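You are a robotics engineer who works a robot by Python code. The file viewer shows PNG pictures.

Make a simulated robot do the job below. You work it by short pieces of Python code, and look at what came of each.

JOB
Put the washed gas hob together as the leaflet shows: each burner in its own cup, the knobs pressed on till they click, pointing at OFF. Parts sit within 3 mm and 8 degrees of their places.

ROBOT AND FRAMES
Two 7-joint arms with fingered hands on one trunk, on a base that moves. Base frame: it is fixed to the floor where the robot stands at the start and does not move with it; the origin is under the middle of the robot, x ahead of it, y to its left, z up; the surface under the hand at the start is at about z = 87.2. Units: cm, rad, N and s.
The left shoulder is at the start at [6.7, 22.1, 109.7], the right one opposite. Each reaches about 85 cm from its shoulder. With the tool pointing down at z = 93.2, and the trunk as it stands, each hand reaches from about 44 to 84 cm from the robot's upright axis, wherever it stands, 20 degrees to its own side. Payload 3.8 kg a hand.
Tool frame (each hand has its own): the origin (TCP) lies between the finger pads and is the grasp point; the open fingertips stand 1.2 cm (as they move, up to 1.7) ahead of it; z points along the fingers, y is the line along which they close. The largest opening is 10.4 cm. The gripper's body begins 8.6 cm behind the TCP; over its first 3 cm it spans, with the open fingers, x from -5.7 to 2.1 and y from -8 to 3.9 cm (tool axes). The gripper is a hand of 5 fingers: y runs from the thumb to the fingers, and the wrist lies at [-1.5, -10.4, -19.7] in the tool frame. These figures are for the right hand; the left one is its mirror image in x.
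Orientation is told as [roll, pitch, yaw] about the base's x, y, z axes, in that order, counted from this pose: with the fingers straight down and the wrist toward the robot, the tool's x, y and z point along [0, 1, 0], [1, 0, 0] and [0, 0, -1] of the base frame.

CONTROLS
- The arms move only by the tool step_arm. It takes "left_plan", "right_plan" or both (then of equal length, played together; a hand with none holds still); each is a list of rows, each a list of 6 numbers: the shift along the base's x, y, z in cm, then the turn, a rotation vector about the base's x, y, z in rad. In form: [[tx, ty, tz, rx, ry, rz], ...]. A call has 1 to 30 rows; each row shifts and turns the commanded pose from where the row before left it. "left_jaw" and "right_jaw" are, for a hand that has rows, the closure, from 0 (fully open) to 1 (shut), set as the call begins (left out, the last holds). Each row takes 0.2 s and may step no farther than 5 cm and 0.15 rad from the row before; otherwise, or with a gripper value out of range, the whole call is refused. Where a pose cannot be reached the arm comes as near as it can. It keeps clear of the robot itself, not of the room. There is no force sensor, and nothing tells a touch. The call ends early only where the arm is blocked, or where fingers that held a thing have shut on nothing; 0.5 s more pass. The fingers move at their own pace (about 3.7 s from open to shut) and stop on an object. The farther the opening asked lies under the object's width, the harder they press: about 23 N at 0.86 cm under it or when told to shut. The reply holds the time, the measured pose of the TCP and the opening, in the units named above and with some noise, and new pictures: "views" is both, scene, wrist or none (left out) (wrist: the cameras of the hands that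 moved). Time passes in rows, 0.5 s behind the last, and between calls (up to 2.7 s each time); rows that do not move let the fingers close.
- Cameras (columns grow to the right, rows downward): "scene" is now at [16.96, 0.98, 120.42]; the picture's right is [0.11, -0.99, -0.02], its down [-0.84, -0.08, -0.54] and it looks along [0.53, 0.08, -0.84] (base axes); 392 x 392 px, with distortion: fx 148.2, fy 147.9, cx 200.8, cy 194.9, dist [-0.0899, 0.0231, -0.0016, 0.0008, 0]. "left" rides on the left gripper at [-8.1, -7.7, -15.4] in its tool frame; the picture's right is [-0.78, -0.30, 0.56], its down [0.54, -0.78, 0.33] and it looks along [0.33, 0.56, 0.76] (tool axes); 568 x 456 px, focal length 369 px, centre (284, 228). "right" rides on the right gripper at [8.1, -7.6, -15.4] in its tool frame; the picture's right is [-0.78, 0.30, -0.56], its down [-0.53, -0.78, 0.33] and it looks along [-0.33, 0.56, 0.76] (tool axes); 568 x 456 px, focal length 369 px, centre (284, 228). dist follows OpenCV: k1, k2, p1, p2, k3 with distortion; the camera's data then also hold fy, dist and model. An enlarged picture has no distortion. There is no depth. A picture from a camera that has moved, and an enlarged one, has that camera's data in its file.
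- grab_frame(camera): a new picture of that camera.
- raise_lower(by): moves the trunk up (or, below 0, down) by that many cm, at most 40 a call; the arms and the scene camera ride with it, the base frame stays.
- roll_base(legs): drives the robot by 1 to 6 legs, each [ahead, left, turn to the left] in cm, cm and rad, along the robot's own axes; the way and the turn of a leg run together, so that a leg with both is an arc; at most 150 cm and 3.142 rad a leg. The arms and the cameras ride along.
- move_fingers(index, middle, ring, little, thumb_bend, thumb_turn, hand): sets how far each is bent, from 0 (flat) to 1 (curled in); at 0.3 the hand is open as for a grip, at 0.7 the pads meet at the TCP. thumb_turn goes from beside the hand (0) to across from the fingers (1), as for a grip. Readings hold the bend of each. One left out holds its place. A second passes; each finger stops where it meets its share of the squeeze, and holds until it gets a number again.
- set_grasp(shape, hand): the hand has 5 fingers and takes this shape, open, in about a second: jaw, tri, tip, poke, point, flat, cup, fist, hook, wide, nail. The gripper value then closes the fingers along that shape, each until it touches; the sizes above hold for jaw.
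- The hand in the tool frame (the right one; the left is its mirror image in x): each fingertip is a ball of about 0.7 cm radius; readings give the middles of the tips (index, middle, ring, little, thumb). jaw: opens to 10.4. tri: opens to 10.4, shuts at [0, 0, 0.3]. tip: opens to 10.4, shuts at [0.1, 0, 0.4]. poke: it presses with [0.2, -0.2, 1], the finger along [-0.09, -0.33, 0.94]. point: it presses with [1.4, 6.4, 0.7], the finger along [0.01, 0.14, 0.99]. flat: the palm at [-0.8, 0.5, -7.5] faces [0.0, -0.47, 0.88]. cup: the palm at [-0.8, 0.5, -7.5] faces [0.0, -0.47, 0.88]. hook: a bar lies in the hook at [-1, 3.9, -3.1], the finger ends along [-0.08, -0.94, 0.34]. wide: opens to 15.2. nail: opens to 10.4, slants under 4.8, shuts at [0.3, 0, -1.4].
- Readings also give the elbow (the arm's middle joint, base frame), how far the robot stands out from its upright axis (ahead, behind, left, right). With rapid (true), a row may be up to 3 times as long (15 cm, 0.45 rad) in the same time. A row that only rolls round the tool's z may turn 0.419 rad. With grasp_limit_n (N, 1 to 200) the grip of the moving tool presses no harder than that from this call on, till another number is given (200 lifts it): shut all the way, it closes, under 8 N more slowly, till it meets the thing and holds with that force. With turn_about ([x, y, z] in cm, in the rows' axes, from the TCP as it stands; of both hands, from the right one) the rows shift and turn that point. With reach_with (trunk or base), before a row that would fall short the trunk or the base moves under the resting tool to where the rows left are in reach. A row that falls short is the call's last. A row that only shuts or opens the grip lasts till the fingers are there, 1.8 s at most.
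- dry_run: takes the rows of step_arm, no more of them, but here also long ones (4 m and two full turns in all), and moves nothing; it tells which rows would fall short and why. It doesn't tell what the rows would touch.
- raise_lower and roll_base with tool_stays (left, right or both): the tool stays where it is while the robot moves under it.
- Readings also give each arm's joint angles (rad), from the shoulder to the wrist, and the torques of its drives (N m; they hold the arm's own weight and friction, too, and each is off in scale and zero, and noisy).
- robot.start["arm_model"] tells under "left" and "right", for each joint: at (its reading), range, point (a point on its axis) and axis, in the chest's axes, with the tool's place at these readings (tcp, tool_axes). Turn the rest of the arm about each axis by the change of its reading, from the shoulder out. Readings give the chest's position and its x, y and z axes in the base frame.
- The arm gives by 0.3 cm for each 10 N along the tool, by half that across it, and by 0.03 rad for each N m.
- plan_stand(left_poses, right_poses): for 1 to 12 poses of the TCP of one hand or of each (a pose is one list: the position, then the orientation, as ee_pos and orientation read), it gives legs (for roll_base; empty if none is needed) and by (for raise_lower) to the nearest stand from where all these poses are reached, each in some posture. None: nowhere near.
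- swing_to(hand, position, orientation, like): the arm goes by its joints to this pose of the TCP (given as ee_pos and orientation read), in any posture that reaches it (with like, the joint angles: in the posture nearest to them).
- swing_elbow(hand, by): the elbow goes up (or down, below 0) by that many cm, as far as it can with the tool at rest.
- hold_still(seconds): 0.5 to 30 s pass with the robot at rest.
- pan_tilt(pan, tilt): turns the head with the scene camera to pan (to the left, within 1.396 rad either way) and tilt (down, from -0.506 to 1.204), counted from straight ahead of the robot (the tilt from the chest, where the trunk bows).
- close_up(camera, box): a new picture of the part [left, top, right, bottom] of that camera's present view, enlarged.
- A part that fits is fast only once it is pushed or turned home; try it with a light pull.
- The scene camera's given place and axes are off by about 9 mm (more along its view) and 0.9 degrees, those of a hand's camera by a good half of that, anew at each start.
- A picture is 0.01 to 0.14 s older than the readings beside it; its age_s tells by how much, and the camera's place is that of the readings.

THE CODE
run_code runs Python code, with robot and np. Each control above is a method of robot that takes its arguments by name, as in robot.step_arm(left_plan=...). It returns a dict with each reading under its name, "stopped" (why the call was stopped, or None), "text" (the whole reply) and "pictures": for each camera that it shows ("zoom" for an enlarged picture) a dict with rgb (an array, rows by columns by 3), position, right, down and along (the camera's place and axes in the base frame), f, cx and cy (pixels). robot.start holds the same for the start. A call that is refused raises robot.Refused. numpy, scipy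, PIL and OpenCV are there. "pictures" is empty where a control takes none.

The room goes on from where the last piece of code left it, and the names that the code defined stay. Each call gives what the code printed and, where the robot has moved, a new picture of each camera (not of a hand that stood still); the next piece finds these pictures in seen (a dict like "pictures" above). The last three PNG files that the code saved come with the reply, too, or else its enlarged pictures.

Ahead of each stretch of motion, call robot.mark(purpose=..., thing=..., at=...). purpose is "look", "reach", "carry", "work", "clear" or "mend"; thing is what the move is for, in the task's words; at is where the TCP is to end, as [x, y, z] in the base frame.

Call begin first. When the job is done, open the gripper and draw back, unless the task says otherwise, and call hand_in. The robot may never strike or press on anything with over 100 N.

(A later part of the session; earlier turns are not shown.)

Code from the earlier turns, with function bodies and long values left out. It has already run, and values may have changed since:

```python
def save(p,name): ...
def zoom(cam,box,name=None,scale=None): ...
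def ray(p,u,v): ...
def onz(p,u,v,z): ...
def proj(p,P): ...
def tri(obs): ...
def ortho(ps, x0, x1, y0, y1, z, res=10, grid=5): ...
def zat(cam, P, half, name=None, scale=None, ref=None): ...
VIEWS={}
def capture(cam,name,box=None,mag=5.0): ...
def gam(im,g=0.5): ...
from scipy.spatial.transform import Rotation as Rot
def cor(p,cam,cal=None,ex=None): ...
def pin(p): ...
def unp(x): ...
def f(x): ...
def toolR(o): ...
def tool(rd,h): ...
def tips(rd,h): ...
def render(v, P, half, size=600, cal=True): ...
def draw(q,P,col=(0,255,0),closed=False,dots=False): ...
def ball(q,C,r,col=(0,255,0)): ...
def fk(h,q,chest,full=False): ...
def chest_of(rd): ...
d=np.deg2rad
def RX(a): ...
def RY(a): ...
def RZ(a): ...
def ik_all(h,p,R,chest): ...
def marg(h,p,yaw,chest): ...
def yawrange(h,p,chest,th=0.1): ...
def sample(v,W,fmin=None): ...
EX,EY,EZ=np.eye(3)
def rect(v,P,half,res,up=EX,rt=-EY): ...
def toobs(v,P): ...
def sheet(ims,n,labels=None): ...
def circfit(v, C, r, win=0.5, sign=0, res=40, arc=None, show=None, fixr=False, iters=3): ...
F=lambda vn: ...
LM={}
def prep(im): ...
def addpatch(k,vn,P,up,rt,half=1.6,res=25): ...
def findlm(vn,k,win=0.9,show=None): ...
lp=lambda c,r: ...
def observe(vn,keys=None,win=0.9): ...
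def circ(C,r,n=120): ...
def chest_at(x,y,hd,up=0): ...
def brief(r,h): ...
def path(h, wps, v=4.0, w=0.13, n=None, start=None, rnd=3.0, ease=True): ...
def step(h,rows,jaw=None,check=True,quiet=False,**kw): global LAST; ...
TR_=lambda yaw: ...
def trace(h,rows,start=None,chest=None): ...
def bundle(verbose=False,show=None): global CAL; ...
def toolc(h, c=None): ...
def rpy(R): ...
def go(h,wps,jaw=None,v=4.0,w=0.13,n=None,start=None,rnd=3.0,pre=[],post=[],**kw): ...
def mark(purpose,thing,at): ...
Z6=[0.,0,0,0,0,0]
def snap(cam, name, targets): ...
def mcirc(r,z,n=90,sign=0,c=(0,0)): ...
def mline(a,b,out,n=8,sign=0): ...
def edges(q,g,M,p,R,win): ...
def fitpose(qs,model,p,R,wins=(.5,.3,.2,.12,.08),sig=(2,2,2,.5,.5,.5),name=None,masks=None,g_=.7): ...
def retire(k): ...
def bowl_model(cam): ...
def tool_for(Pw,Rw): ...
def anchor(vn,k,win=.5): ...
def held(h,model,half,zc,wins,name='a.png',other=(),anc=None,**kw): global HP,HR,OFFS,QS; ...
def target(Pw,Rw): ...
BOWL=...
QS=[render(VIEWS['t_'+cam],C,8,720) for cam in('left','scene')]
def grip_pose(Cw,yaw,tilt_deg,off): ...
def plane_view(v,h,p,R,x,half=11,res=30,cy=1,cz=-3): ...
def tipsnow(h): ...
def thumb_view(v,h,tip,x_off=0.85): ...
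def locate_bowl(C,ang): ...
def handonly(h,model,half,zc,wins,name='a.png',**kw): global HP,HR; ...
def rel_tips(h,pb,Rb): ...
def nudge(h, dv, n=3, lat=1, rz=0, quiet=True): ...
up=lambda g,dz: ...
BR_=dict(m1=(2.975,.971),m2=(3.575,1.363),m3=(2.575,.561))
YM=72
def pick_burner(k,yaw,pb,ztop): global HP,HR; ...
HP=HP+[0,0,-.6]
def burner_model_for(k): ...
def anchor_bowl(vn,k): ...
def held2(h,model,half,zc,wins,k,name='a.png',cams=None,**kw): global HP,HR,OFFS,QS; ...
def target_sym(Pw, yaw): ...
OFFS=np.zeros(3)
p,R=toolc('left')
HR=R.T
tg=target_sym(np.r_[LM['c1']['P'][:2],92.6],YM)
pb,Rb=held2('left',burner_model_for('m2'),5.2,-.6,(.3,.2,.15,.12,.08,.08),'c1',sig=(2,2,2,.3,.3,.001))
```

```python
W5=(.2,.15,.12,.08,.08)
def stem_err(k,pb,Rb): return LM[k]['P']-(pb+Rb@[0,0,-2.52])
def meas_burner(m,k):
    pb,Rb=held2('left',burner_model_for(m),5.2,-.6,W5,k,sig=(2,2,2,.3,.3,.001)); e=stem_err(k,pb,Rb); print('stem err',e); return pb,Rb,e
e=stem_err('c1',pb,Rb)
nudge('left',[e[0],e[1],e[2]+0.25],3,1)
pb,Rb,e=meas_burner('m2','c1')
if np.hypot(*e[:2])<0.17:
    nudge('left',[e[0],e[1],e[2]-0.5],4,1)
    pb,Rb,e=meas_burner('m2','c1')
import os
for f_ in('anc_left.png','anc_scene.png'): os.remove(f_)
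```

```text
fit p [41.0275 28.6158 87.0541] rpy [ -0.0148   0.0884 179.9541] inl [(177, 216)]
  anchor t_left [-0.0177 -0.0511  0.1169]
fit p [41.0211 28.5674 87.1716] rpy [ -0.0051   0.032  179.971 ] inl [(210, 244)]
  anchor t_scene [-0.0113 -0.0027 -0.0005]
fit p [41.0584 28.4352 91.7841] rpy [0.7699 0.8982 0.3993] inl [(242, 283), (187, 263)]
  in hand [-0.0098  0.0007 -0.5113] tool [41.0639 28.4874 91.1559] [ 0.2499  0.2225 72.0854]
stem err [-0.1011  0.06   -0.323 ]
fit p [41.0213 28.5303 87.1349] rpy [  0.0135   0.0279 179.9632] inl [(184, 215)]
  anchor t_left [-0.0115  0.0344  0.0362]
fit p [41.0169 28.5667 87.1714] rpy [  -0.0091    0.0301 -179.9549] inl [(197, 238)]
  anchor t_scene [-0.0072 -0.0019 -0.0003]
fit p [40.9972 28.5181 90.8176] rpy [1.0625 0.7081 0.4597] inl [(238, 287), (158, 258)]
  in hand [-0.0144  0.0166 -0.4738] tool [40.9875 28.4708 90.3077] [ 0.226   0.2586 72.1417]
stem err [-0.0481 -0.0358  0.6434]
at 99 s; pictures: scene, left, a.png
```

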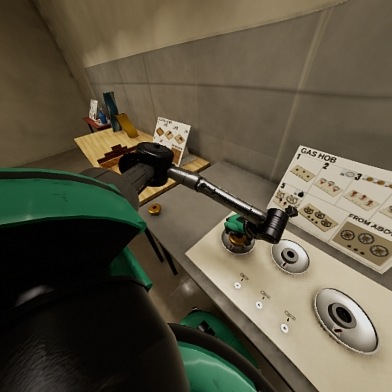

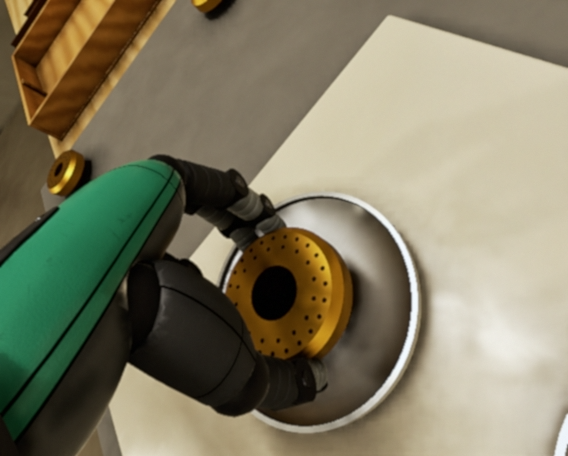

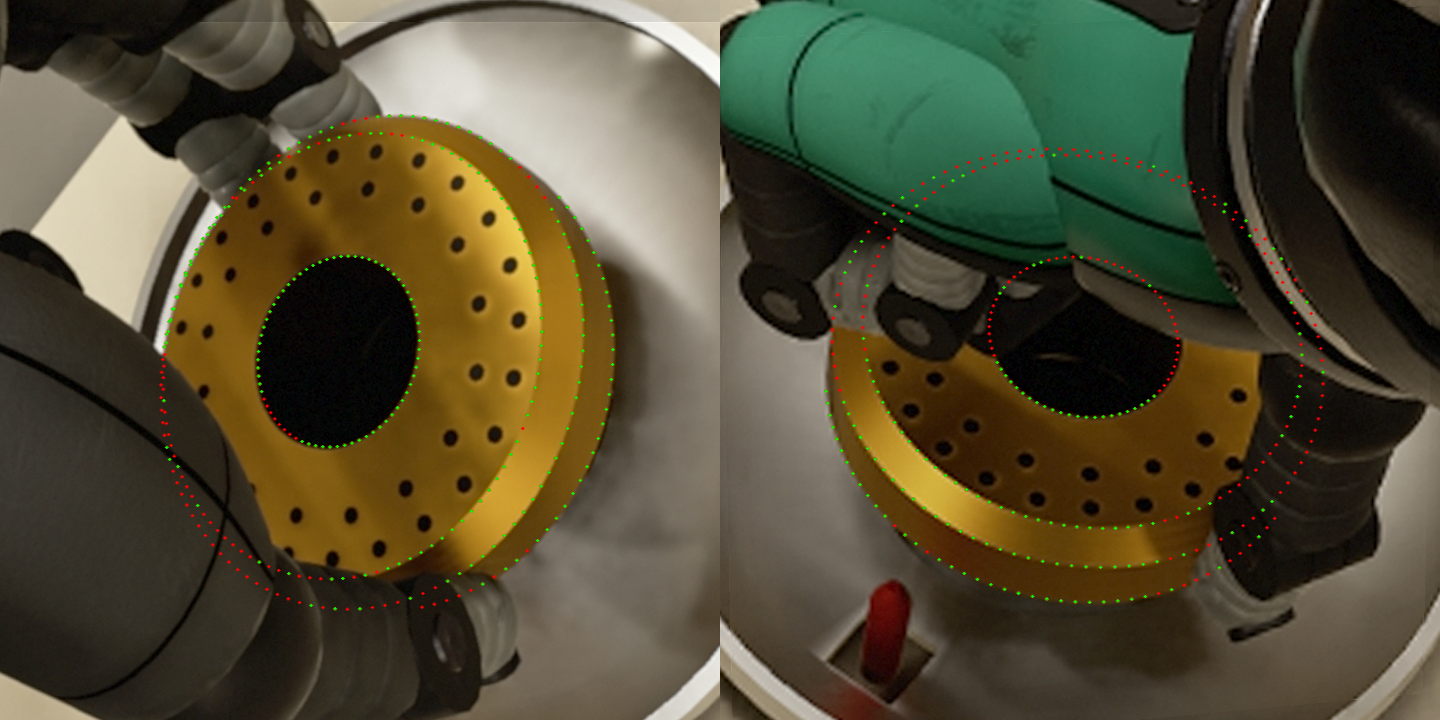

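```python
def tidy():
    for f_ in('anc_left.png','anc_scene.png','anc_right.png'):
        if os.path.exists(f_): os.remove(f_)
nudge('left',[e[0],e[1]*.5,90.30-pb[2]],3,1)
mark('clear','large burner in the left cup',toolc('left')[0]+[0,0,5])
step('left',[Z6],jaw=0.16)
pb,Rb,e=meas_burner('m2','c1'); print(pb-LM['c1']['P']); BURN={'c1':pb}; tidy()
```

```text
t 101.9 stopped None | base [1.61, 7.94, 0.003] chest [0.41, 8.02, 125.0]
left [40.8, 28.54, 89.73] [ 0.23  0.23 72.14] gap 8.81 tri [0.36, 0.37, 0.96, 0.97, 0.36, 0.98]
  tips [[-0.89, 5.04, 0.41], [0.92, 4.96, 0.38], [2.54, -0.53, -5.7], [3.64, -0.92, -6.29], [-0.01, -5.2, 0.37]]
  q [1.356, 0.803, -1.766, 2.065, 0.88, -1.874, 2.569] tq [12.34, 1.35, 6.49, 1.16, -0.43, -0.57, -0.03] elbow [25.79, 49.35, 118.34]
["left joints allow a turn about the tool's z of: [1.92, -0.524]"]
fit p [41.0996 28.558  87.0439] rpy [  0.0196   0.0595 179.9958] inl [(180, 220)]
  anchor t_left [-0.0898  0.0067  0.1271]
fit p [41.0256 28.5671 87.1715] rpy [   0.0138    0.0316 -179.923 ] inl [(195, 233)]
  anchor t_scene [-0.0158 -0.0024 -0.0004]
fit p [40.8965 28.4781 90.3088] rpy [ 0.7378 -0.2763  0.4678] inl [(252, 285), (192, 253)]
  in hand [ 0.0041 -0.037  -0.5224] tool [40.9989 28.5038 89.6591] [ 0.2198  0.2415 72.1508]
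stem err [0.0092 0.0181 1.1526]
[-0.0211 -0.0506  1.3672]
at 102 s; pictures: scene, left, a.png
```

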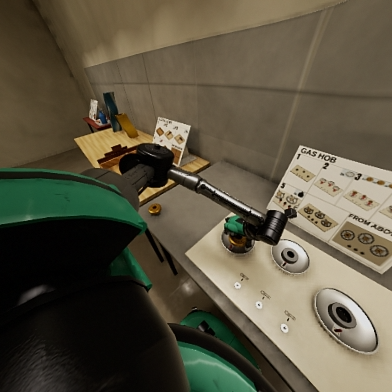

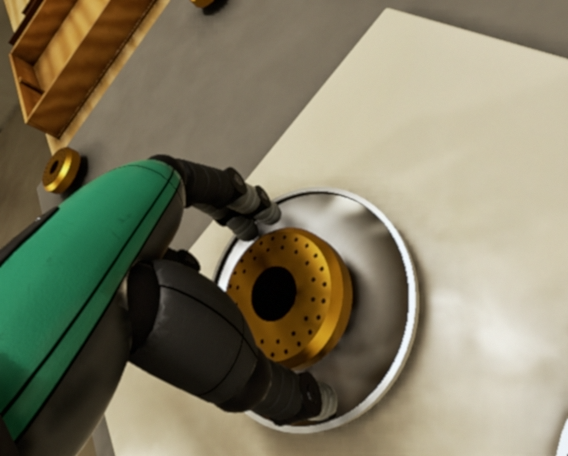

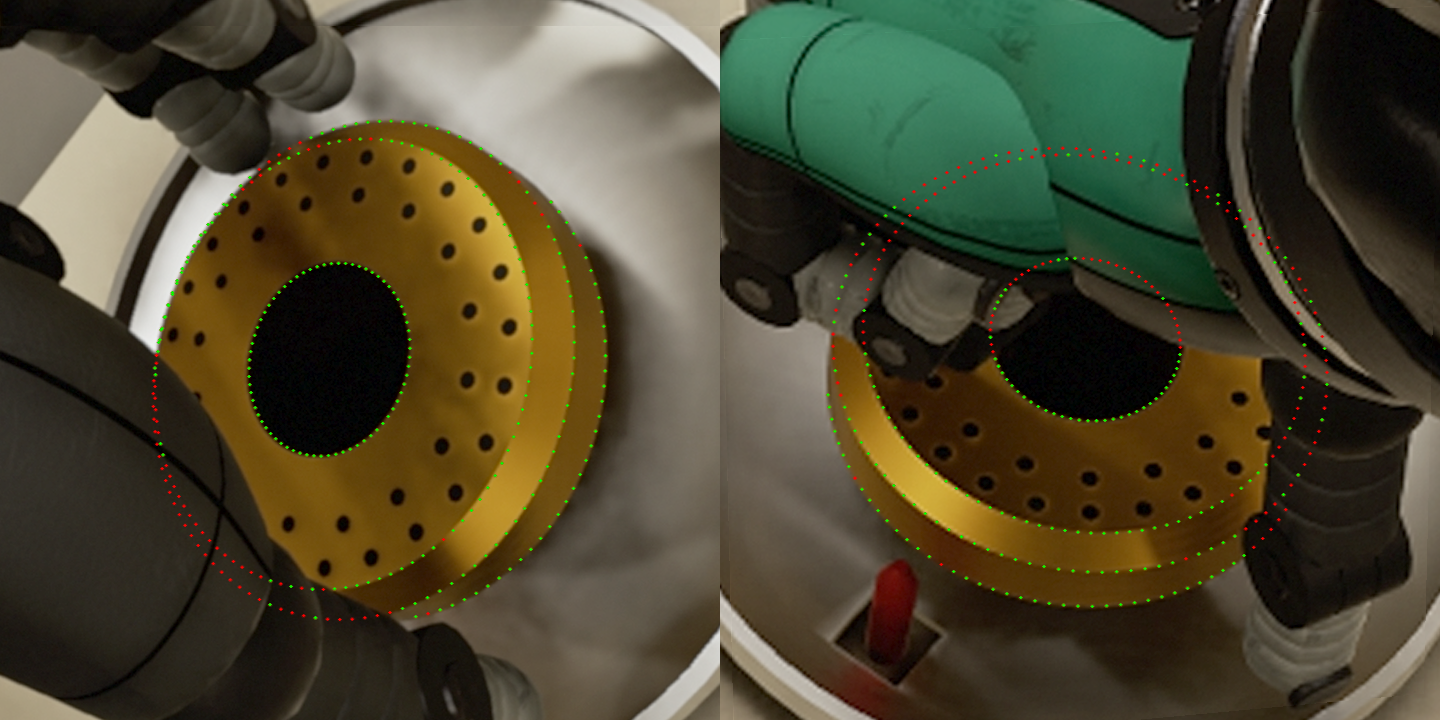

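```python
YM=55
p,R=toolc('left'); g=grip_pose(LM['m3']['P'],YM,0,[0,0,-.7])
mark('reach','small burner',g[0])
go('left',[(p+[0,0,3.8],72),(p+[1.5,4,5],70),(g[0]+[-1,-2.5,5.5],YM),up(g,2.8)],v=3.8,rnd=1.5)
p,R=toolc('left'); HP,HR=R.T@(LM['m3']['P']-p),R.T
pb,Rb=handonly('left',burner_model_for('m3'),4.2,-.6,(.3,.2,.15,.12,.08,.08),sig=(2,2,2,.003,.003,.001),name='b.png')
assert np.linalg.norm(pb-LM['m3']['P'])<.4
pb,Rb=pick_burner('m3',YM,pb,-.7)
```

```text
t 105.1 stopped None | base [1.61, 7.94, 0.003] chest [0.4, 8.02, 124.99]
left [55.03, 63.14, 90.94] [ 0.17  0.11 54.77] gap 8.81 tri [0.36, 0.37, 0.95, 0.96, 0.36, 0.98]
  tips [[-0.89, 5.04, 0.41], [0.92, 4.96, 0.38], [2.51, -0.69, -5.58], [3.6, -0.86, -6.19], [-0.01, -5.2, 0.37]]
  q [1.445, 1.22, -1.758, 1.351, 0.904, -1.002, 1.407] tq [12.32, 2.85, 7.39, -0.91, -0.72, 0.11, 0.03] elbow [16.82, 56.53, 121.76]
["left joints allow a turn about the tool's z of: [0.698, -1.222]"]
  toolc [55.0078 62.8991 90.7602] [ 0.054   0.0561 54.8747] err [-0.1041  0.0202  0.1383]
fit p [55.1806 62.6376 88.6156] rpy [-0.1612 -0.0131  0.    ] inl [(307, 325)]
  in hand [-0.2938 -0.1124  2.1444]
  toolc [55.2037 62.642  87.7812] [ 0.1341 -0.091  54.9229] err [ 0.0232  0.0044 -0.1344]
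t 108.0 stopped None | base [1.61, 7.94, 0.003] chest [0.42, 8.04, 124.99]
left [55.12, 62.7, 87.76] [ 0.17  0.06 54.89] gap 4.44 tri [0.53, 0.53, 0.98, 0.99, 0.53, 1.0]
  tips [[-0.92, 2.88, 0.35], [0.9, 3.01, 0.32], [2.44, -0.68, -5.97], [3.41, -0.89, -6.6], [0.05, -3.09, 0.29]]
  q [1.384, 1.176, -1.766, 1.302, 0.878, -0.949, 1.457] tq [13.03, 2.93, 7.12, -1.1, -0.61, 0.15, -0.03] elbow [17.99, 55.75, 120.8]
["left joints allow a turn about the tool's z of: [0.698, -1.047]"]
fit p [55.1256 62.5974 88.6129] rpy [-0.167  -0.0985  0.0002] inl [(269, 304)]
  in hand [ 0.0442 -0.0853 -0.8313]
  tips r,z in part: [[3.12, -1.18], [3.22, -1.14], [2.45, 5.15], [3.44, 5.78], [3.0, -1.13]]
at 108 s; pictures: scene, left, b.png, a.png
```

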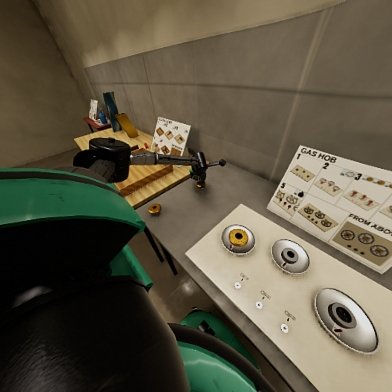

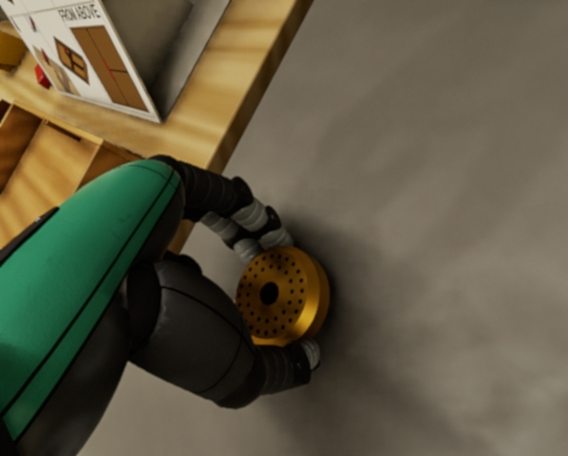

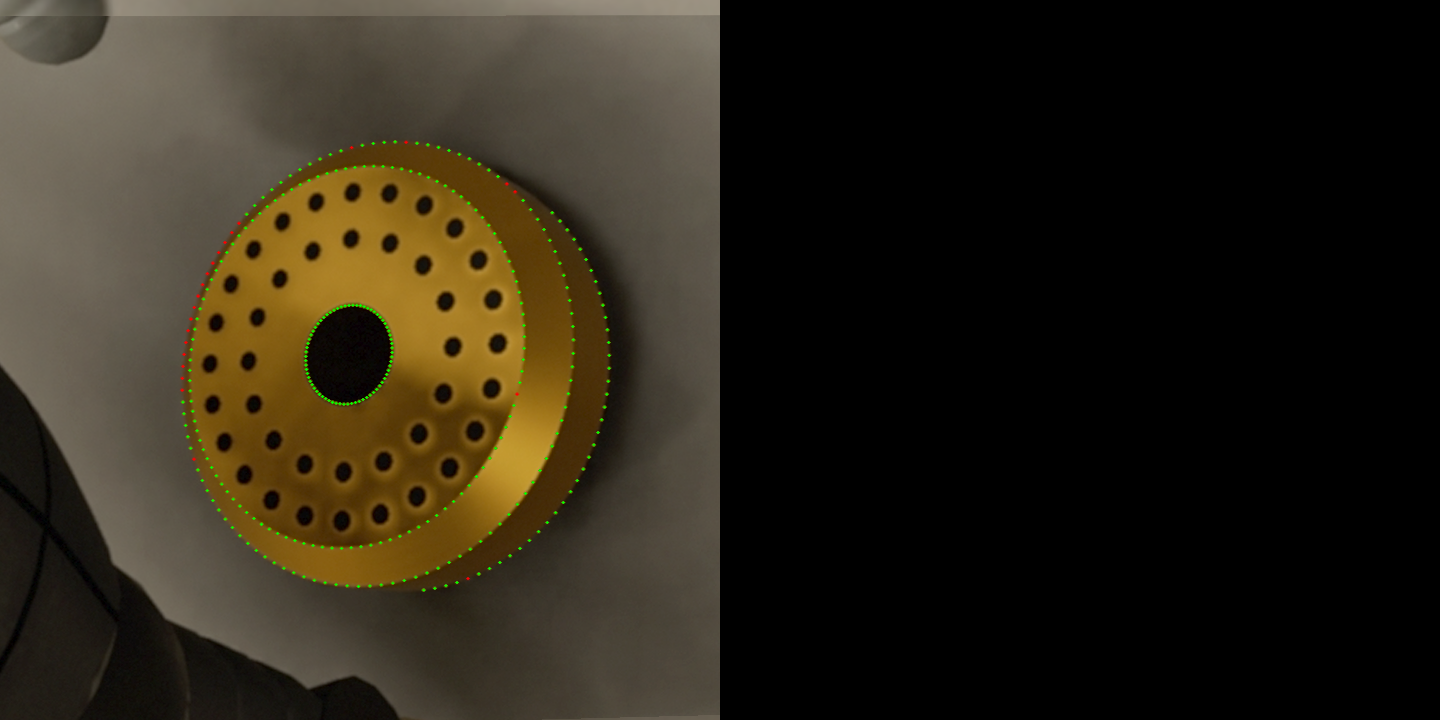

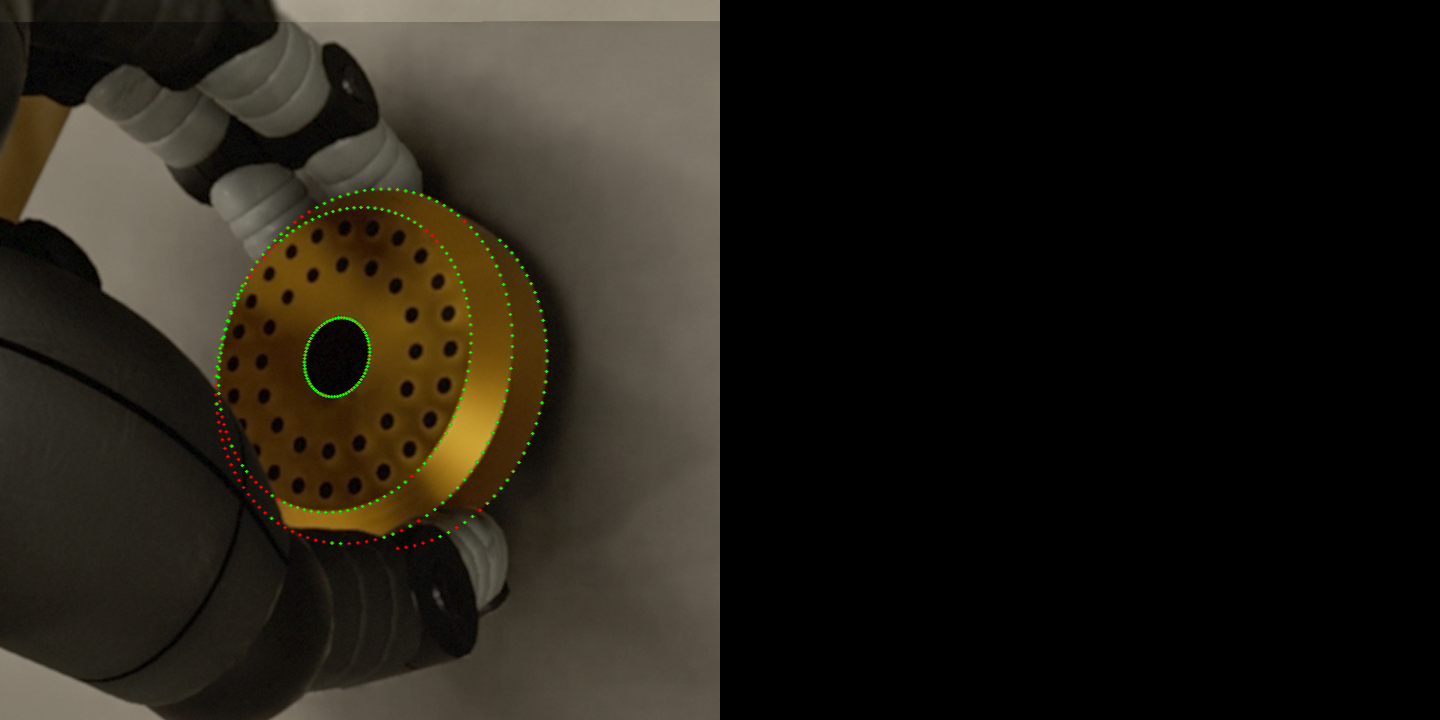

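```python
OFFS=np.zeros(3); p,R=toolc('left')
tg=target_sym(np.r_[LM['c2']['P'][:2],92.4],YM)
mark('carry','small burner to the rear cup',tg[0]-[0,0,2.1])
go('left',[(p+[0,0,2.5],YM),(p+[-.5,-4,6],YM),(tg[0]+[0.3,2,2.0],YM),tg],v=3.2,rnd=1.5,pre=[[0,0,.4,0,0,0]],start=(p+[0,0,.4],R),grasp_limit_n=14)
def insert_burner(m,k):
    pb,Rb,e=meas_burner(m,k)
    assert np.hypot(*e[:2])<.7 and -1.5<e[2]<-.3
    nudge('left',[e[0]*.75,e[1]*.75,e[2]+0.25],2,1)
    pb,Rb,e=meas_burner(m,k)
    if np.hypot(*e[:2])<0.17:
        nudge('left',[e[0]*.8,e[1]*.8,e[2]-0.55],4,1)
        pb,Rb,e=meas_burner(m,k)
    tidy(); return pb,Rb,e
pb,Rb,e=insert_burner('m3','c2')
```

```text
t 112.6 stopped None | base [1.61, 7.94, 0.003] chest [0.42, 8.02, 124.99]
left [48.06, 11.42, 91.71] [ 0.11 -0.11 55.  ] gap 4.41 tri [0.53, 0.53, 1.0, 1.0, 0.54, 1.0]
  tips [[-0.8, 2.92, 0.4], [0.94, 2.89, 0.26], [2.48, -0.41, -6.59], [3.67, -0.52, -7.04], [-0.03, -3.1, 0.33]]
  q [1.396, 0.264, -1.709, 1.63, 0.883, -1.855, 2.339] tq [15.26, -0.28, 7.75, 0.86, -0.72, -0.45, -0.01] elbow [32.48, 34.98, 117.98]
["left joints allow a turn about the tool's z of: [1.92, -0.873]"]
  toolc [47.9923 11.3626 91.7445] [ 0.027  -0.2291 55.0085] err [-0.0209 -0.2192  0.1757]
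fit p [47.7467 11.5488 87.1426] rpy [   0.0548    0.0671 -179.7232] inl [(186, 222)]
  anchor t_left [ 0.0889 -0.0026  0.0288]
fit p [47.8398 11.533  87.1738] rpy [   0.0133    0.1394 -179.763 ] inl [(215, 262)]
  anchor t_scene [-0.0041  0.0133 -0.0023]
fit p [47.9712 11.3731 92.4511] rpy [ 0.4619 -0.9827  0.0842] inl [(243, 311), (223, 306)]
  in hand [ 0.098  -0.0497 -0.6779] tool [47.9923 11.3626 91.7445] [ 0.027  -0.2291 55.0085]
stem err [-0.0844  0.1391 -0.9927]
fit p [47.7509 11.4685 87.1165] rpy [   0.1011   -0.0013 -179.7736] inl [(185, 205)]
  anchor t_left [0.0847 0.0777 0.0549]
fit p [47.8412 11.5492 87.1723] rpy [  -0.0055    0.0231 -179.8119] inl [(206, 251)]
  anchor t_scene [-0.0056 -0.003  -0.0009]
fit p [47.978  11.6754 91.7421] rpy [ 0.4727 -0.9056  0.0221] inl [(258, 311), (241, 311)]
  in hand [ 0.11   -0.0399 -0.6592] tool [48.0054 11.5675 91.0279] [ 0.0741  0.0195 54.9463]
stem err [-0.0878 -0.1637 -0.2836]
at 113 s; pictures: scene, left, a.png
```

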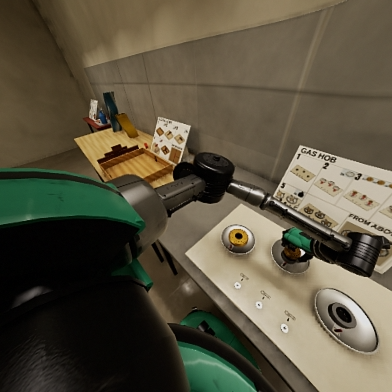

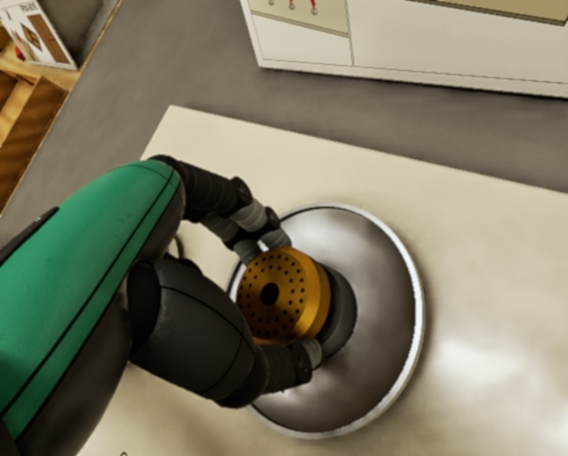

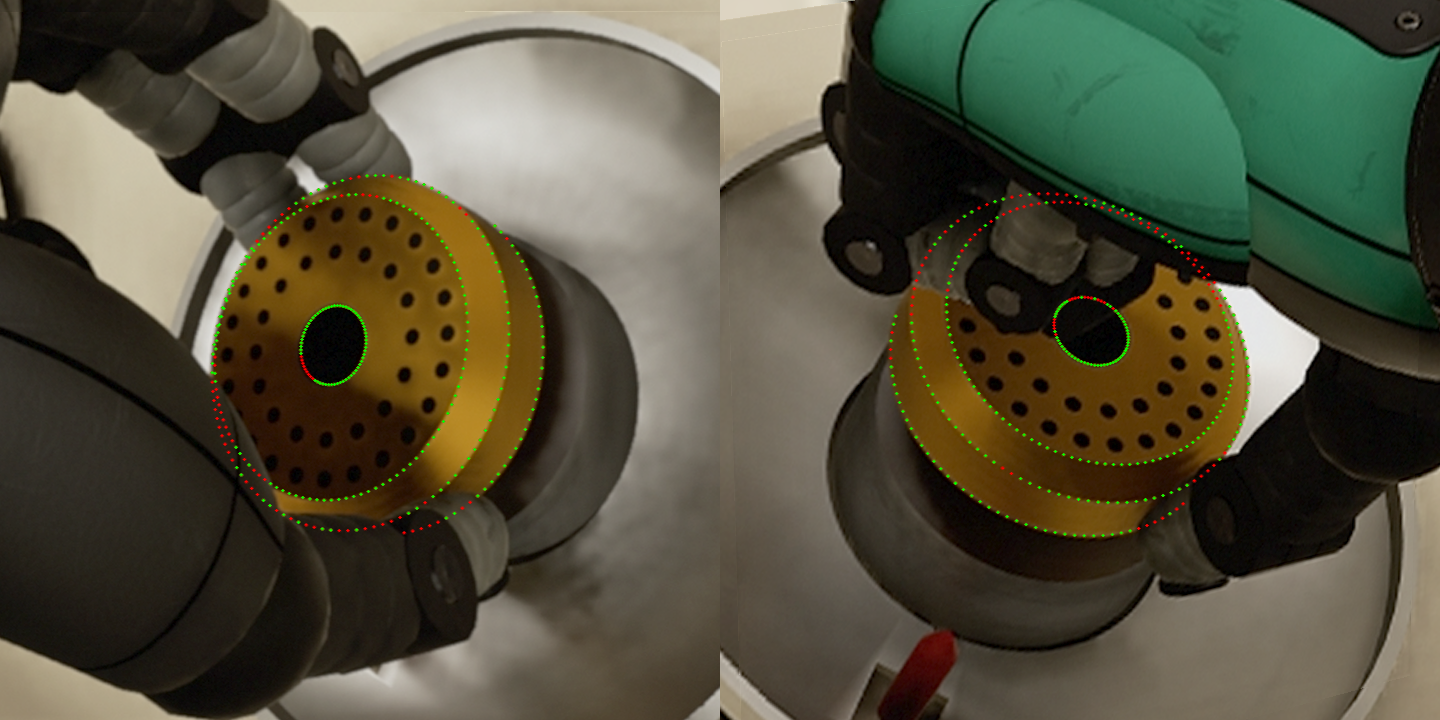

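```python
nudge('left',[e[0],e[1],e[2]-0.55],5,1)
pb,Rb,e=meas_burner('m3','c2')
def seat_burner(m,k,name,pb,e):
    if e[2]>0.35 and np.hypot(*e[:2])<.2:
        nudge('left',[e[0]*.7,e[1]*.7,90.34-pb[2]],3,1)
        mark('clear',name,toolc('left')[0]+[0,0,5])
        step('left',[Z6],jaw=1-(2*BR_[m][0]+1.7)/10.4,quiet=True)
        pb,Rb,e=meas_burner(m,k); print('SEATED',pb-LM[k]['P']); BURN[k]=pb
    tidy()
seat_burner('m3','c2','small burner in the rear cup',pb,e)
```

```text
fit p [47.903  11.554  87.0093] rpy [   0.0987    0.06   -179.7005] inl [(184, 217)]
  anchor t_left [-0.0673 -0.0077  0.1621]
fit p [47.8215 11.5287 87.1725] rpy [  -0.0249   -0.0345 -179.748 ] inl [(199, 245)]
  anchor t_scene [ 0.0142  0.0176 -0.001 ]
fit p [47.8665 11.5864 90.9392] rpy [-0.165  -1.5249  0.0365] inl [(263, 309), (221, 303)]
  in hand [ 0.139  -0.0515 -0.6835] tool [48.0782 11.5563 90.0938] [-0.0799 -0.038  54.9466]
stem err [-0.0035 -0.0467  0.5188]
fit p [47.7588 11.5253 87.0614] rpy [   0.0487    0.0466 -179.7552] inl [(183, 212)]
  anchor t_left [0.0769 0.0209 0.11  ]
fit p [47.8295 11.5274 87.1726] rpy [   0.0133    0.0429 -179.7849] inl [(187, 231)]
  anchor t_scene [ 0.0062  0.0189 -0.0012]
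fit p [47.8758 11.5712 90.3389] rpy [-0.0091 -0.5571  0.1099] inl [(274, 312), (224, 302)]
  in hand [ 0.1698 -0.0411 -0.7096] tool [47.9632 11.4876 89.5195] [-0.0575 -0.1321 55.0235]
stem err [ 0.0297 -0.0383  1.1199]
SEATED [-0.0542  0.0386  1.4   ]
at 117 s; pictures: scene, left, a.png
```

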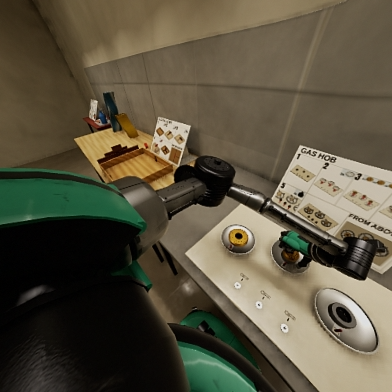

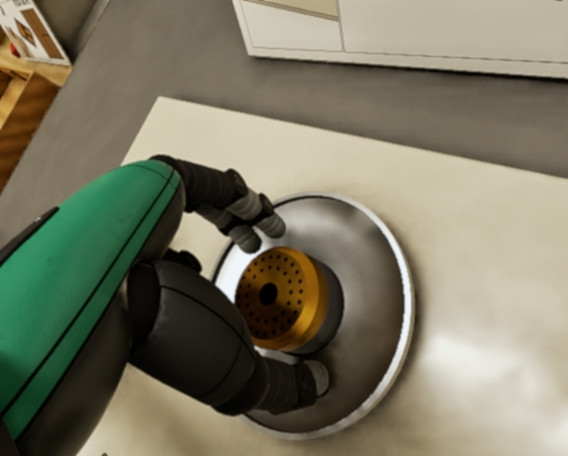

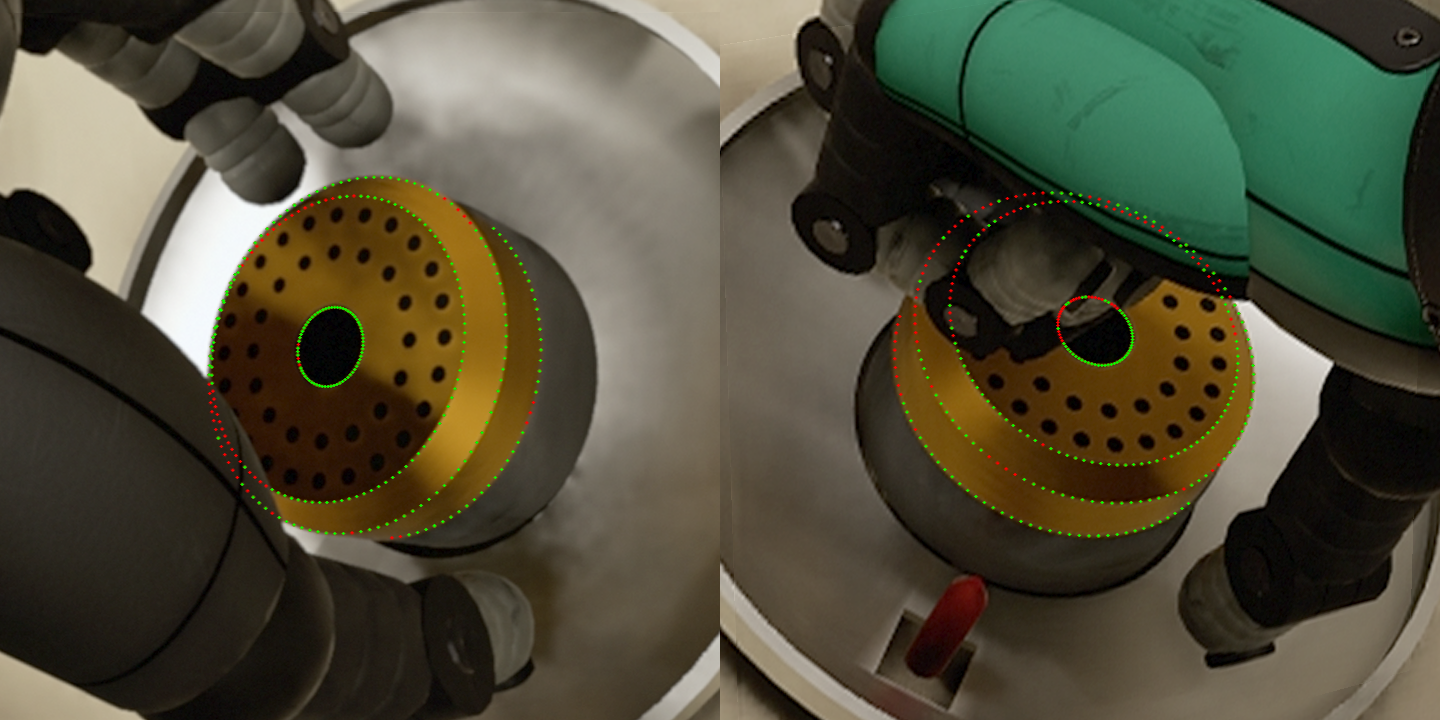

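```python
YM=25
p,R=toolc('left'); g=grip_pose(LM['m1']['P'],YM,0,[0,0,-.68])
rows=path('left',[(p+[0,0,3.8],55),(p+[0,4,5.3],55),([43,42,95],45),(g[0]+[2,-2.5,5.5],YM),up(g,2.8)],v=4.2,rnd=2,start=(p,R)); trace('left',rows)
mark('reach','medium burner',g[0])
step('left',rows,jaw=1-7.5/10.4)
p,R=toolc('left'); HP,HR=R.T@(LM['m1']['P']-p),R.T
pb,Rb=handonly('left',burner_model_for('m1'),4.5,-.6,(.3,.2,.15,.12,.08,.08),sig=(2,2,2,.003,.003,.001),name='b.png')
assert np.linalg.norm(pb-LM['m1']['P'])<.45
pb,Rb=pick_burner('m1',YM,pb,-.68)
```

```text
0.45@128 0.45@128 0.43@124 0.43@119 0.44@116 0.39@108 0.33@92 0.29@76 0.26@56 0.22@8 0.19@4 0.20@0 0.22@0 0.28@0 0.36@0 0.43@8 0.48@12
t 121.1 stopped None | base [1.61, 7.94, 0.003] chest [0.38, 8.02, 125.01]
left [27.22, 65.8, 90.58] [ 0.11  0.11 25.21] gap 7.49 tri [0.41, 0.42, 0.95, 0.96, 0.41, 0.99]
  tips [[-0.88, 4.38, 0.42], [0.87, 4.45, 0.45], [2.46, -0.74, -5.56], [3.66, -0.83, -6.21], [-0.02, -4.53, 0.29]]
  q [1.321, 2.178, -1.873, 2.03, 1.038, -0.417, 0.641] tq [0.75, 4.42, 7.48, -0.43, -0.14, 0.68, -0.05] elbow [-9.59, 55.84, 128.32]
["left joints allow a turn about the tool's z of: [0.0, -2.443]"]
fit p [27.4277 65.5032 88.5477] rpy [-0.1652  0.0228 -0.    ] inl [(306, 319)]
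  in hand [-0.2657  0.0509  1.9578]
  toolc [27.4395 65.4222 88.0714] [ 0.2373 -0.2809 24.8262] err [ 0.0118 -0.0811  0.2037]
t 123.9 stopped None | base [1.6, 7.94, 0.003] chest [0.39, 8.04, 125.01]
left [27.51, 65.47, 87.97] [ 0.34 -0.4  24.92] gap 5.23 tri [0.5, 0.5, 0.98, 0.99, 0.5, 1.0]
  tips [[-0.92, 3.36, 0.39], [0.89, 3.44, 0.42], [2.45, -0.69, -5.98], [3.61, -0.67, -6.63], [0.03, -3.54, 0.26]]
  q [1.384, 2.136, -1.981, 1.997, 0.897, -0.386, 0.74] tq [1.7, 3.11, 7.11, -0.2, -0.27, 0.66, 0.01] elbow [-8.52, 56.16, 126.72]
["left joints allow a turn about the tool's z of: [0.175, -2.443]"]
fit p [27.2636 65.4253 88.6778] rpy [-0.4033  0.0248 -0.0001] inl [(266, 295)]
  in hand [ 0.0691 -0.1319 -0.6113]
  tips r,z in part: [[3.63, -0.98], [3.68, -0.99], [2.4, 5.39], [3.52, 6.05], [3.4, -0.9]]
at 124 s; pictures: scene, left, b.png, a.png
```

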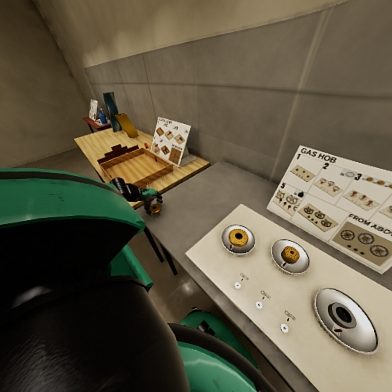

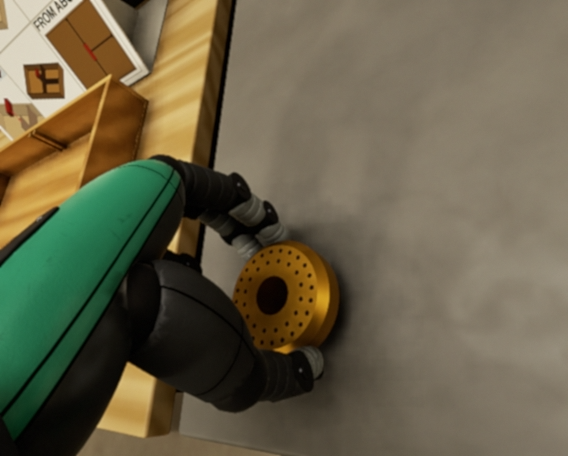

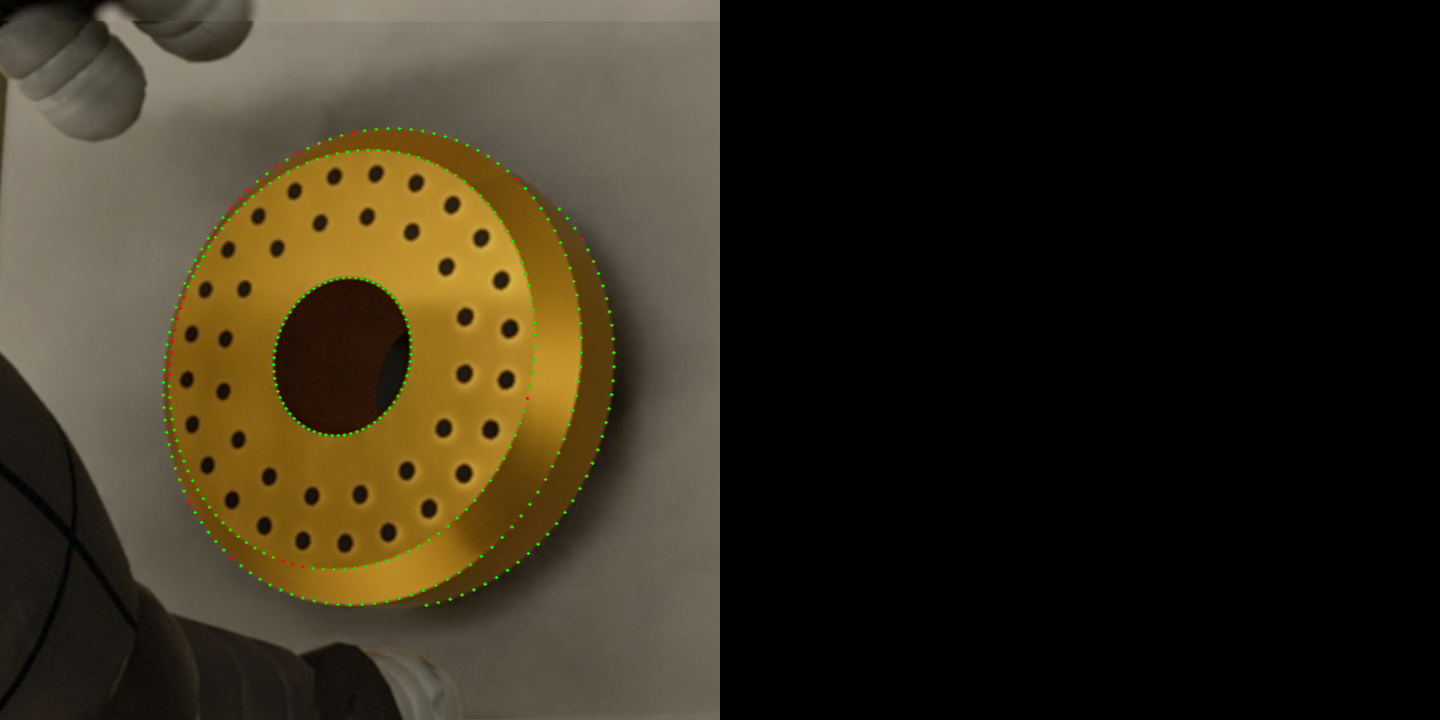

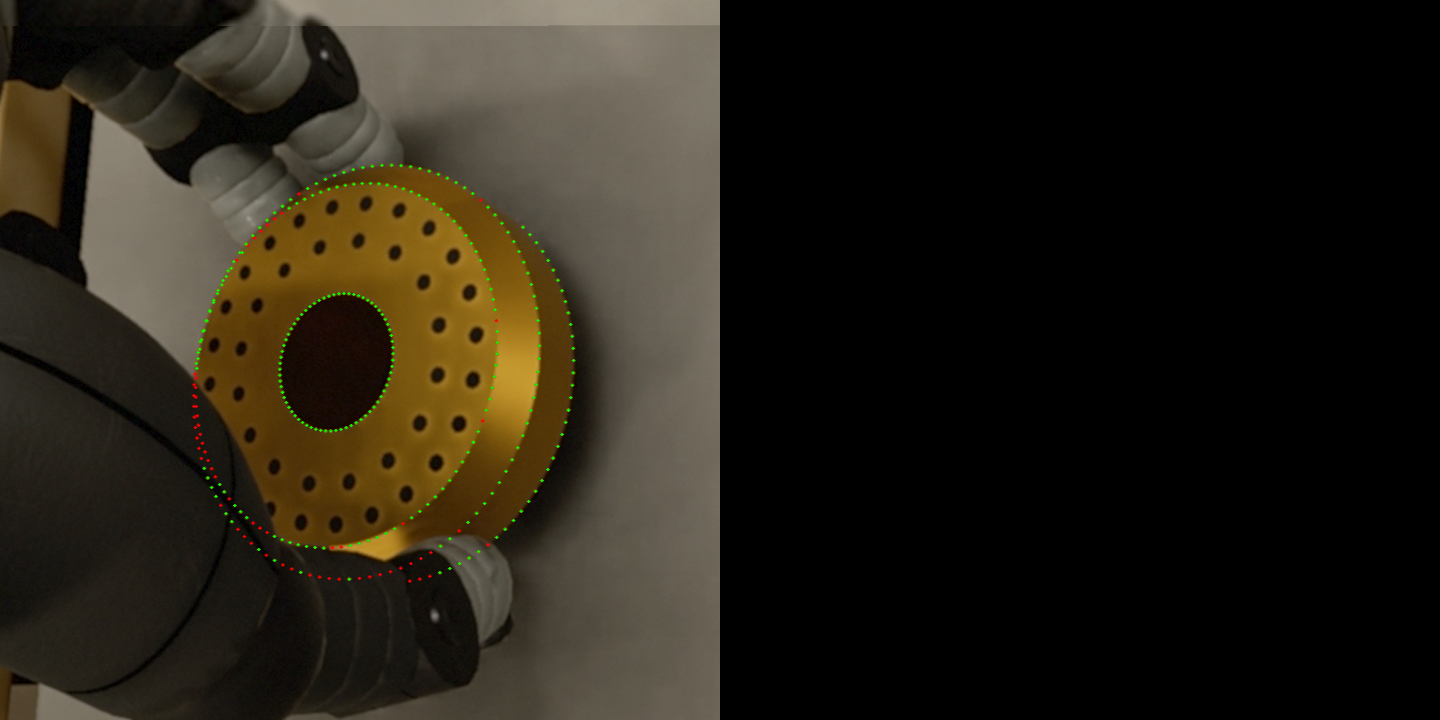

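```python
OFFS=np.zeros(3); p,R=toolc('left'); YP=-80
tg=target_sym(np.r_[LM['c3']['P'][:2],92.5],YP)
mark('carry','medium burner to the right cup',tg[0]-[0,0,2.15])
rows=[[0,0,.4,0,0,0]]+path('left',[(p+[0,0,2.5],YM),(p+[2,-3,6.3],YM-10),([39,42,94.5],-30),(tg[0]+[0,2,2.4],YP+2),tg],v=3.6,w=.12,rnd=2,start=(p+[0,0,.4],R)); trace('left',rows)
step('left',rows,grasp_limit_n=15)
pb,Rb,e=insert_burner('m1','c3')
if e[2]<0 and np.hypot(*e[:2])<.3:
    nudge('left',[e[0],e[1],e[2]-0.55],5,1); pb,Rb,e=meas_burner('m1','c3')
seat_burner('m1','c3','medium burner in the right cup',pb,e)
```

```text
0.51@20 0.48@16 0.44@8 0.40@4 0.36@0 0.34@0 0.32@0 0.31@4 0.31@4 0.32@8 0.30@8 0.27@8 0.25@8 0.24@8 0.24@12 0.25@12 0.28@16 0.32@20 0.37@24 0.44@32 0.51@40 0.60@44 0.70@56 0.76@92 0.72@88
t 129.6 stopped None | base [1.61, 7.94, 0.003] chest [0.42, 8.01, 125.01]
left [41.04, -5.61, 91.97] [  0.34  -0.46 -79.93] gap 5.1 tri [0.51, 0.5, 1.0, 1.0, 0.51, 1.0]
  tips [[-0.85, 3.22, 0.41], [0.93, 3.27, 0.33], [2.5, -0.45, -6.51], [3.69, -0.51, -6.97], [0.08, -3.5, 0.3]]
  q [1.279, 0.316, -1.581, 1.676, 1.244, -0.838, -0.026] tq [14.82, -0.71, 8.99, 2.48, -0.11, 1.14, 0.03] elbow [31.14, 36.63, 115.61]
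["left joints allow a turn about the tool's z of: [1.745, -2.618]"]
fit p [40.9425 -5.2484 87.0309] rpy [   0.0484    0.0232 -179.6114] inl [(204, 243)]
  anchor t_left [-0.0471 -0.2389  0.1403]
fit p [40.9027 -5.5009 87.1723] rpy [   0.1127    0.0398 -179.6176] inl [(212, 244)]
  anchor t_scene [-0.0074  0.0137 -0.0012]
fit p [41.257  -5.6874 92.4931] rpy [   0.5366   -0.1022 -104.6368] inl [(257, 304), (161, 239)]
  in hand [ 0.1648 -0.1196 -0.5049] tool [41.1671 -5.5981 91.8476] [  0.3926  -0.3845 -79.8145]
stem err [-0.3544  0.2281 -1.0292]
fit p [40.9725 -5.44   87.1641] rpy [   0.0167   -0.1016 -179.626 ] inl [(203, 232)]
  anchor t_left [-0.0772 -0.0472  0.0071]
fit p [40.9064 -5.4932 87.1722] rpy [   0.1006    0.0032 -179.6117] inl [(207, 256)]
  anchor t_scene [-0.0111  0.006  -0.001 ]
fit p [41.0151 -5.4908 91.566 ] rpy [   0.3623   -0.1016 -104.6798] inl [(268, 307), (180, 261)]
  in hand [ 0.1115 -0.1056 -0.4972] tool [41.0055 -5.5704 91.0618] [  0.4305  -0.4488 -79.8581]
stem err [-0.1051  0.0296 -0.1021]
fit p [40.8756 -5.4236 87.1753] rpy [   0.0182   -0.1    -179.6072] inl [(203, 229)]
  anchor t_left [ 0.0198 -0.0636 -0.0041]
fit p [40.908  -5.4925 87.1721] rpy [   0.1029   -0.0036 -179.6238] inl [(209, 255)]
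  anchor t_scene [-0.0127  0.0052 -0.001 ]
fit p [40.8482 -5.3698 91.0087] rpy [   0.443    -0.154  -104.6524] inl [(271, 312), (183, 258)]
  in hand [ 0.1105 -0.101  -0.5002] tool [40.7417 -5.4286 90.5128] [  0.397   -0.4916 -79.8303]
stem err [ 0.059  -0.0883  0.4552]
fit p [40.9117 -5.4144 86.962 ] rpy [   0.0107   -0.1108 -179.6361] inl [(204, 227)]
  anchor t_left [-0.0163 -0.0729  0.2092]
fit p [40.9008 -5.4911 87.1719] rpy [   0.1004    0.0143 -179.635 ] inl [(219, 264)]
  anchor t_scene [-0.0054  0.0039 -0.0007]
fit p [40.9431 -5.4499 90.4361] rpy [  -0.4381   -0.3825 -104.7271] inl [(280, 313), (175, 257)]
  in hand [ 0.0986 -0.1193 -0.6752] tool [40.8887 -5.5169 89.5522] [  0.3774  -0.508  -79.9091]
stem err [ 0.0041 -0.0082  1.0278]
SEATED [0.0188 0.0196 1.4921]
at 134 s; pictures: scene, left, a.png
```

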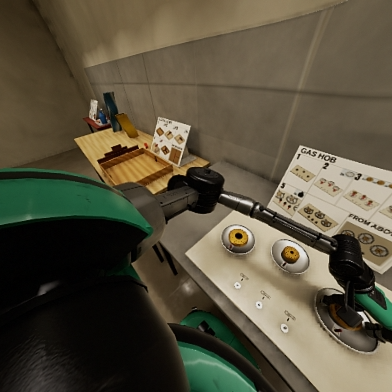

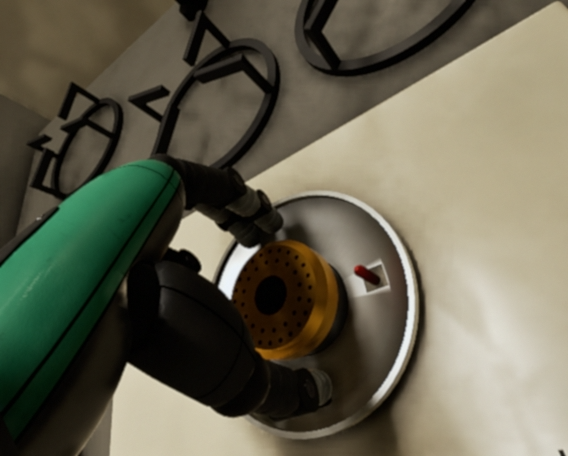

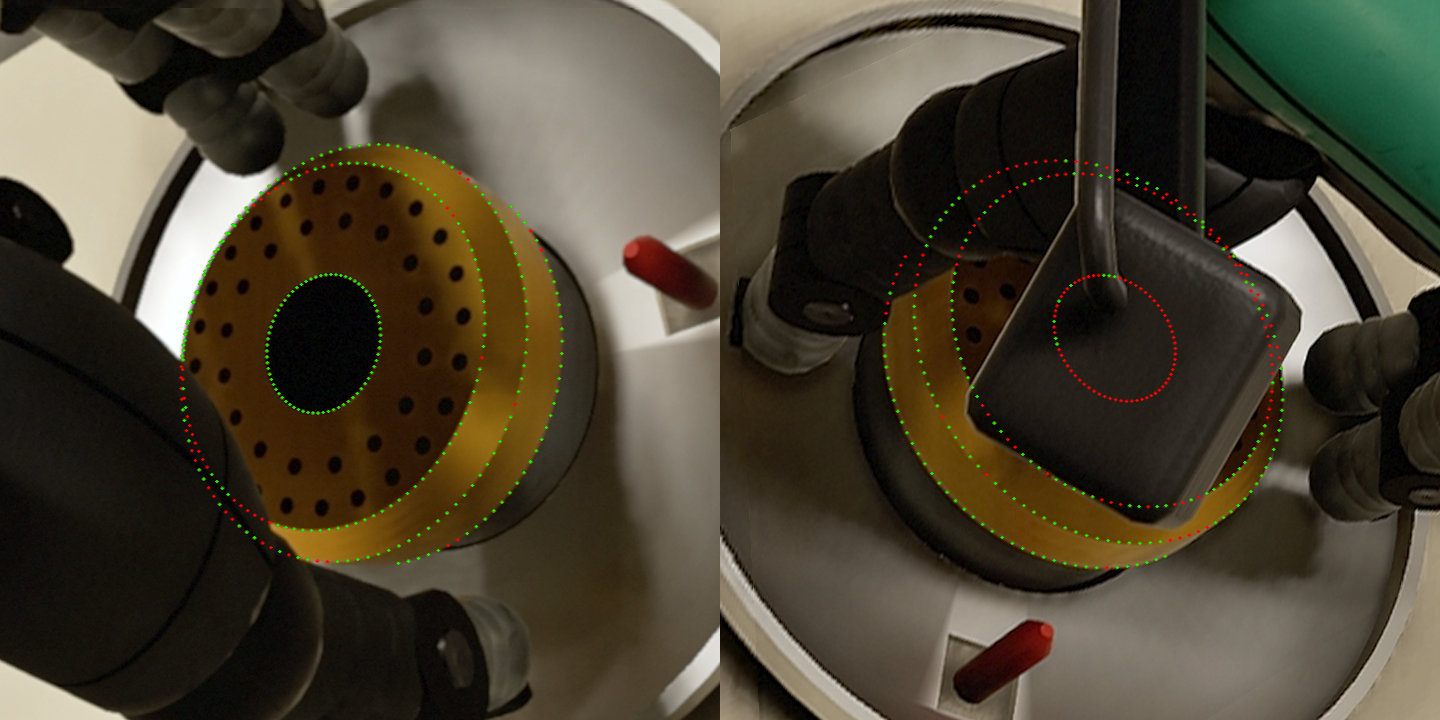

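```python
G={'g1':(np.array([29.7,-26.4,86.]),45.),'g2':(np.array([46.7,-26.3,86.]),-23.),'g3':(np.array([67.8,-35.3,86.]),-21.)}
vr=snap('right','r4',[(G['g2'][0]+[0,0,2],9.5),(G['g1'][0]+[0,0,2],9.5),(BOWL['c3'][0]+[0,0,1],7.5)])
anchor_bowl('r4','c3'); tidy()
GD=dict(ro=7.42,ri=6.6,h=.8,H=4.8,hb=1.0,t=.25,r0=2.4,r1=7.35,ru=6.65)
def grate_lines(D=None):
    D=D or GD; L=[circ([0,0,D['h']],D['ro']),circ([0,0,D['h']],D['ri']),circ([0,0,0],D['ro'])]
    for a in range(4):
        for s in(-1,1):
            L.append(np.array([[D['r1'],s*D['t'],D['h']],[D['r1'],s*D['t'],D['H']],[D['r0'],s*D['t'],D['H']],[D['r0'],s*D['t'],D['H']-D['hb']],[D['ru'],s*D['t'],D['H']-D['hb']],[D['ru'],s*D['t'],D['h']]])@RZ(a*np.pi/2).T)
    return L
ims=[]
for vn in('r4','s0'):
    q=render(VIEWS[vn],G['g2'][0]+[0,0,2.2],9,900); q['rgb']=gam(q['rgb'],.45)
    for l in grate_lines(): draw(q,l@RZ(d(G['g2'][1])).T+G['g2'][0])
    ims.append(q['rgb'])
save(ims[0],'a.png');save(ims[1],'b.png')
C=BURN['c3']; fitpose([render(VIEWS[n],C,4.5,600) for n in('r4','t_left')],burner_model_for('m1'),C,np.eye(3),wins=W5,sig=(2,2,2,.3,.3,.001),name='c.png')
```

```text
fit p [41.0071 -5.5174 87.3586] rpy [   0.041    -0.0067 -179.7176] inl [(202, 237)]
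  anchor r4 [-0.1118  0.0302 -0.1874]
fit p [40.9954 -5.5007 90.3333] rpy [ 0.0249 -0.0475  0.    ] inl [(236, 304), (277, 313)]
at 134 s; pictures: a.png, b.png, c.png
```

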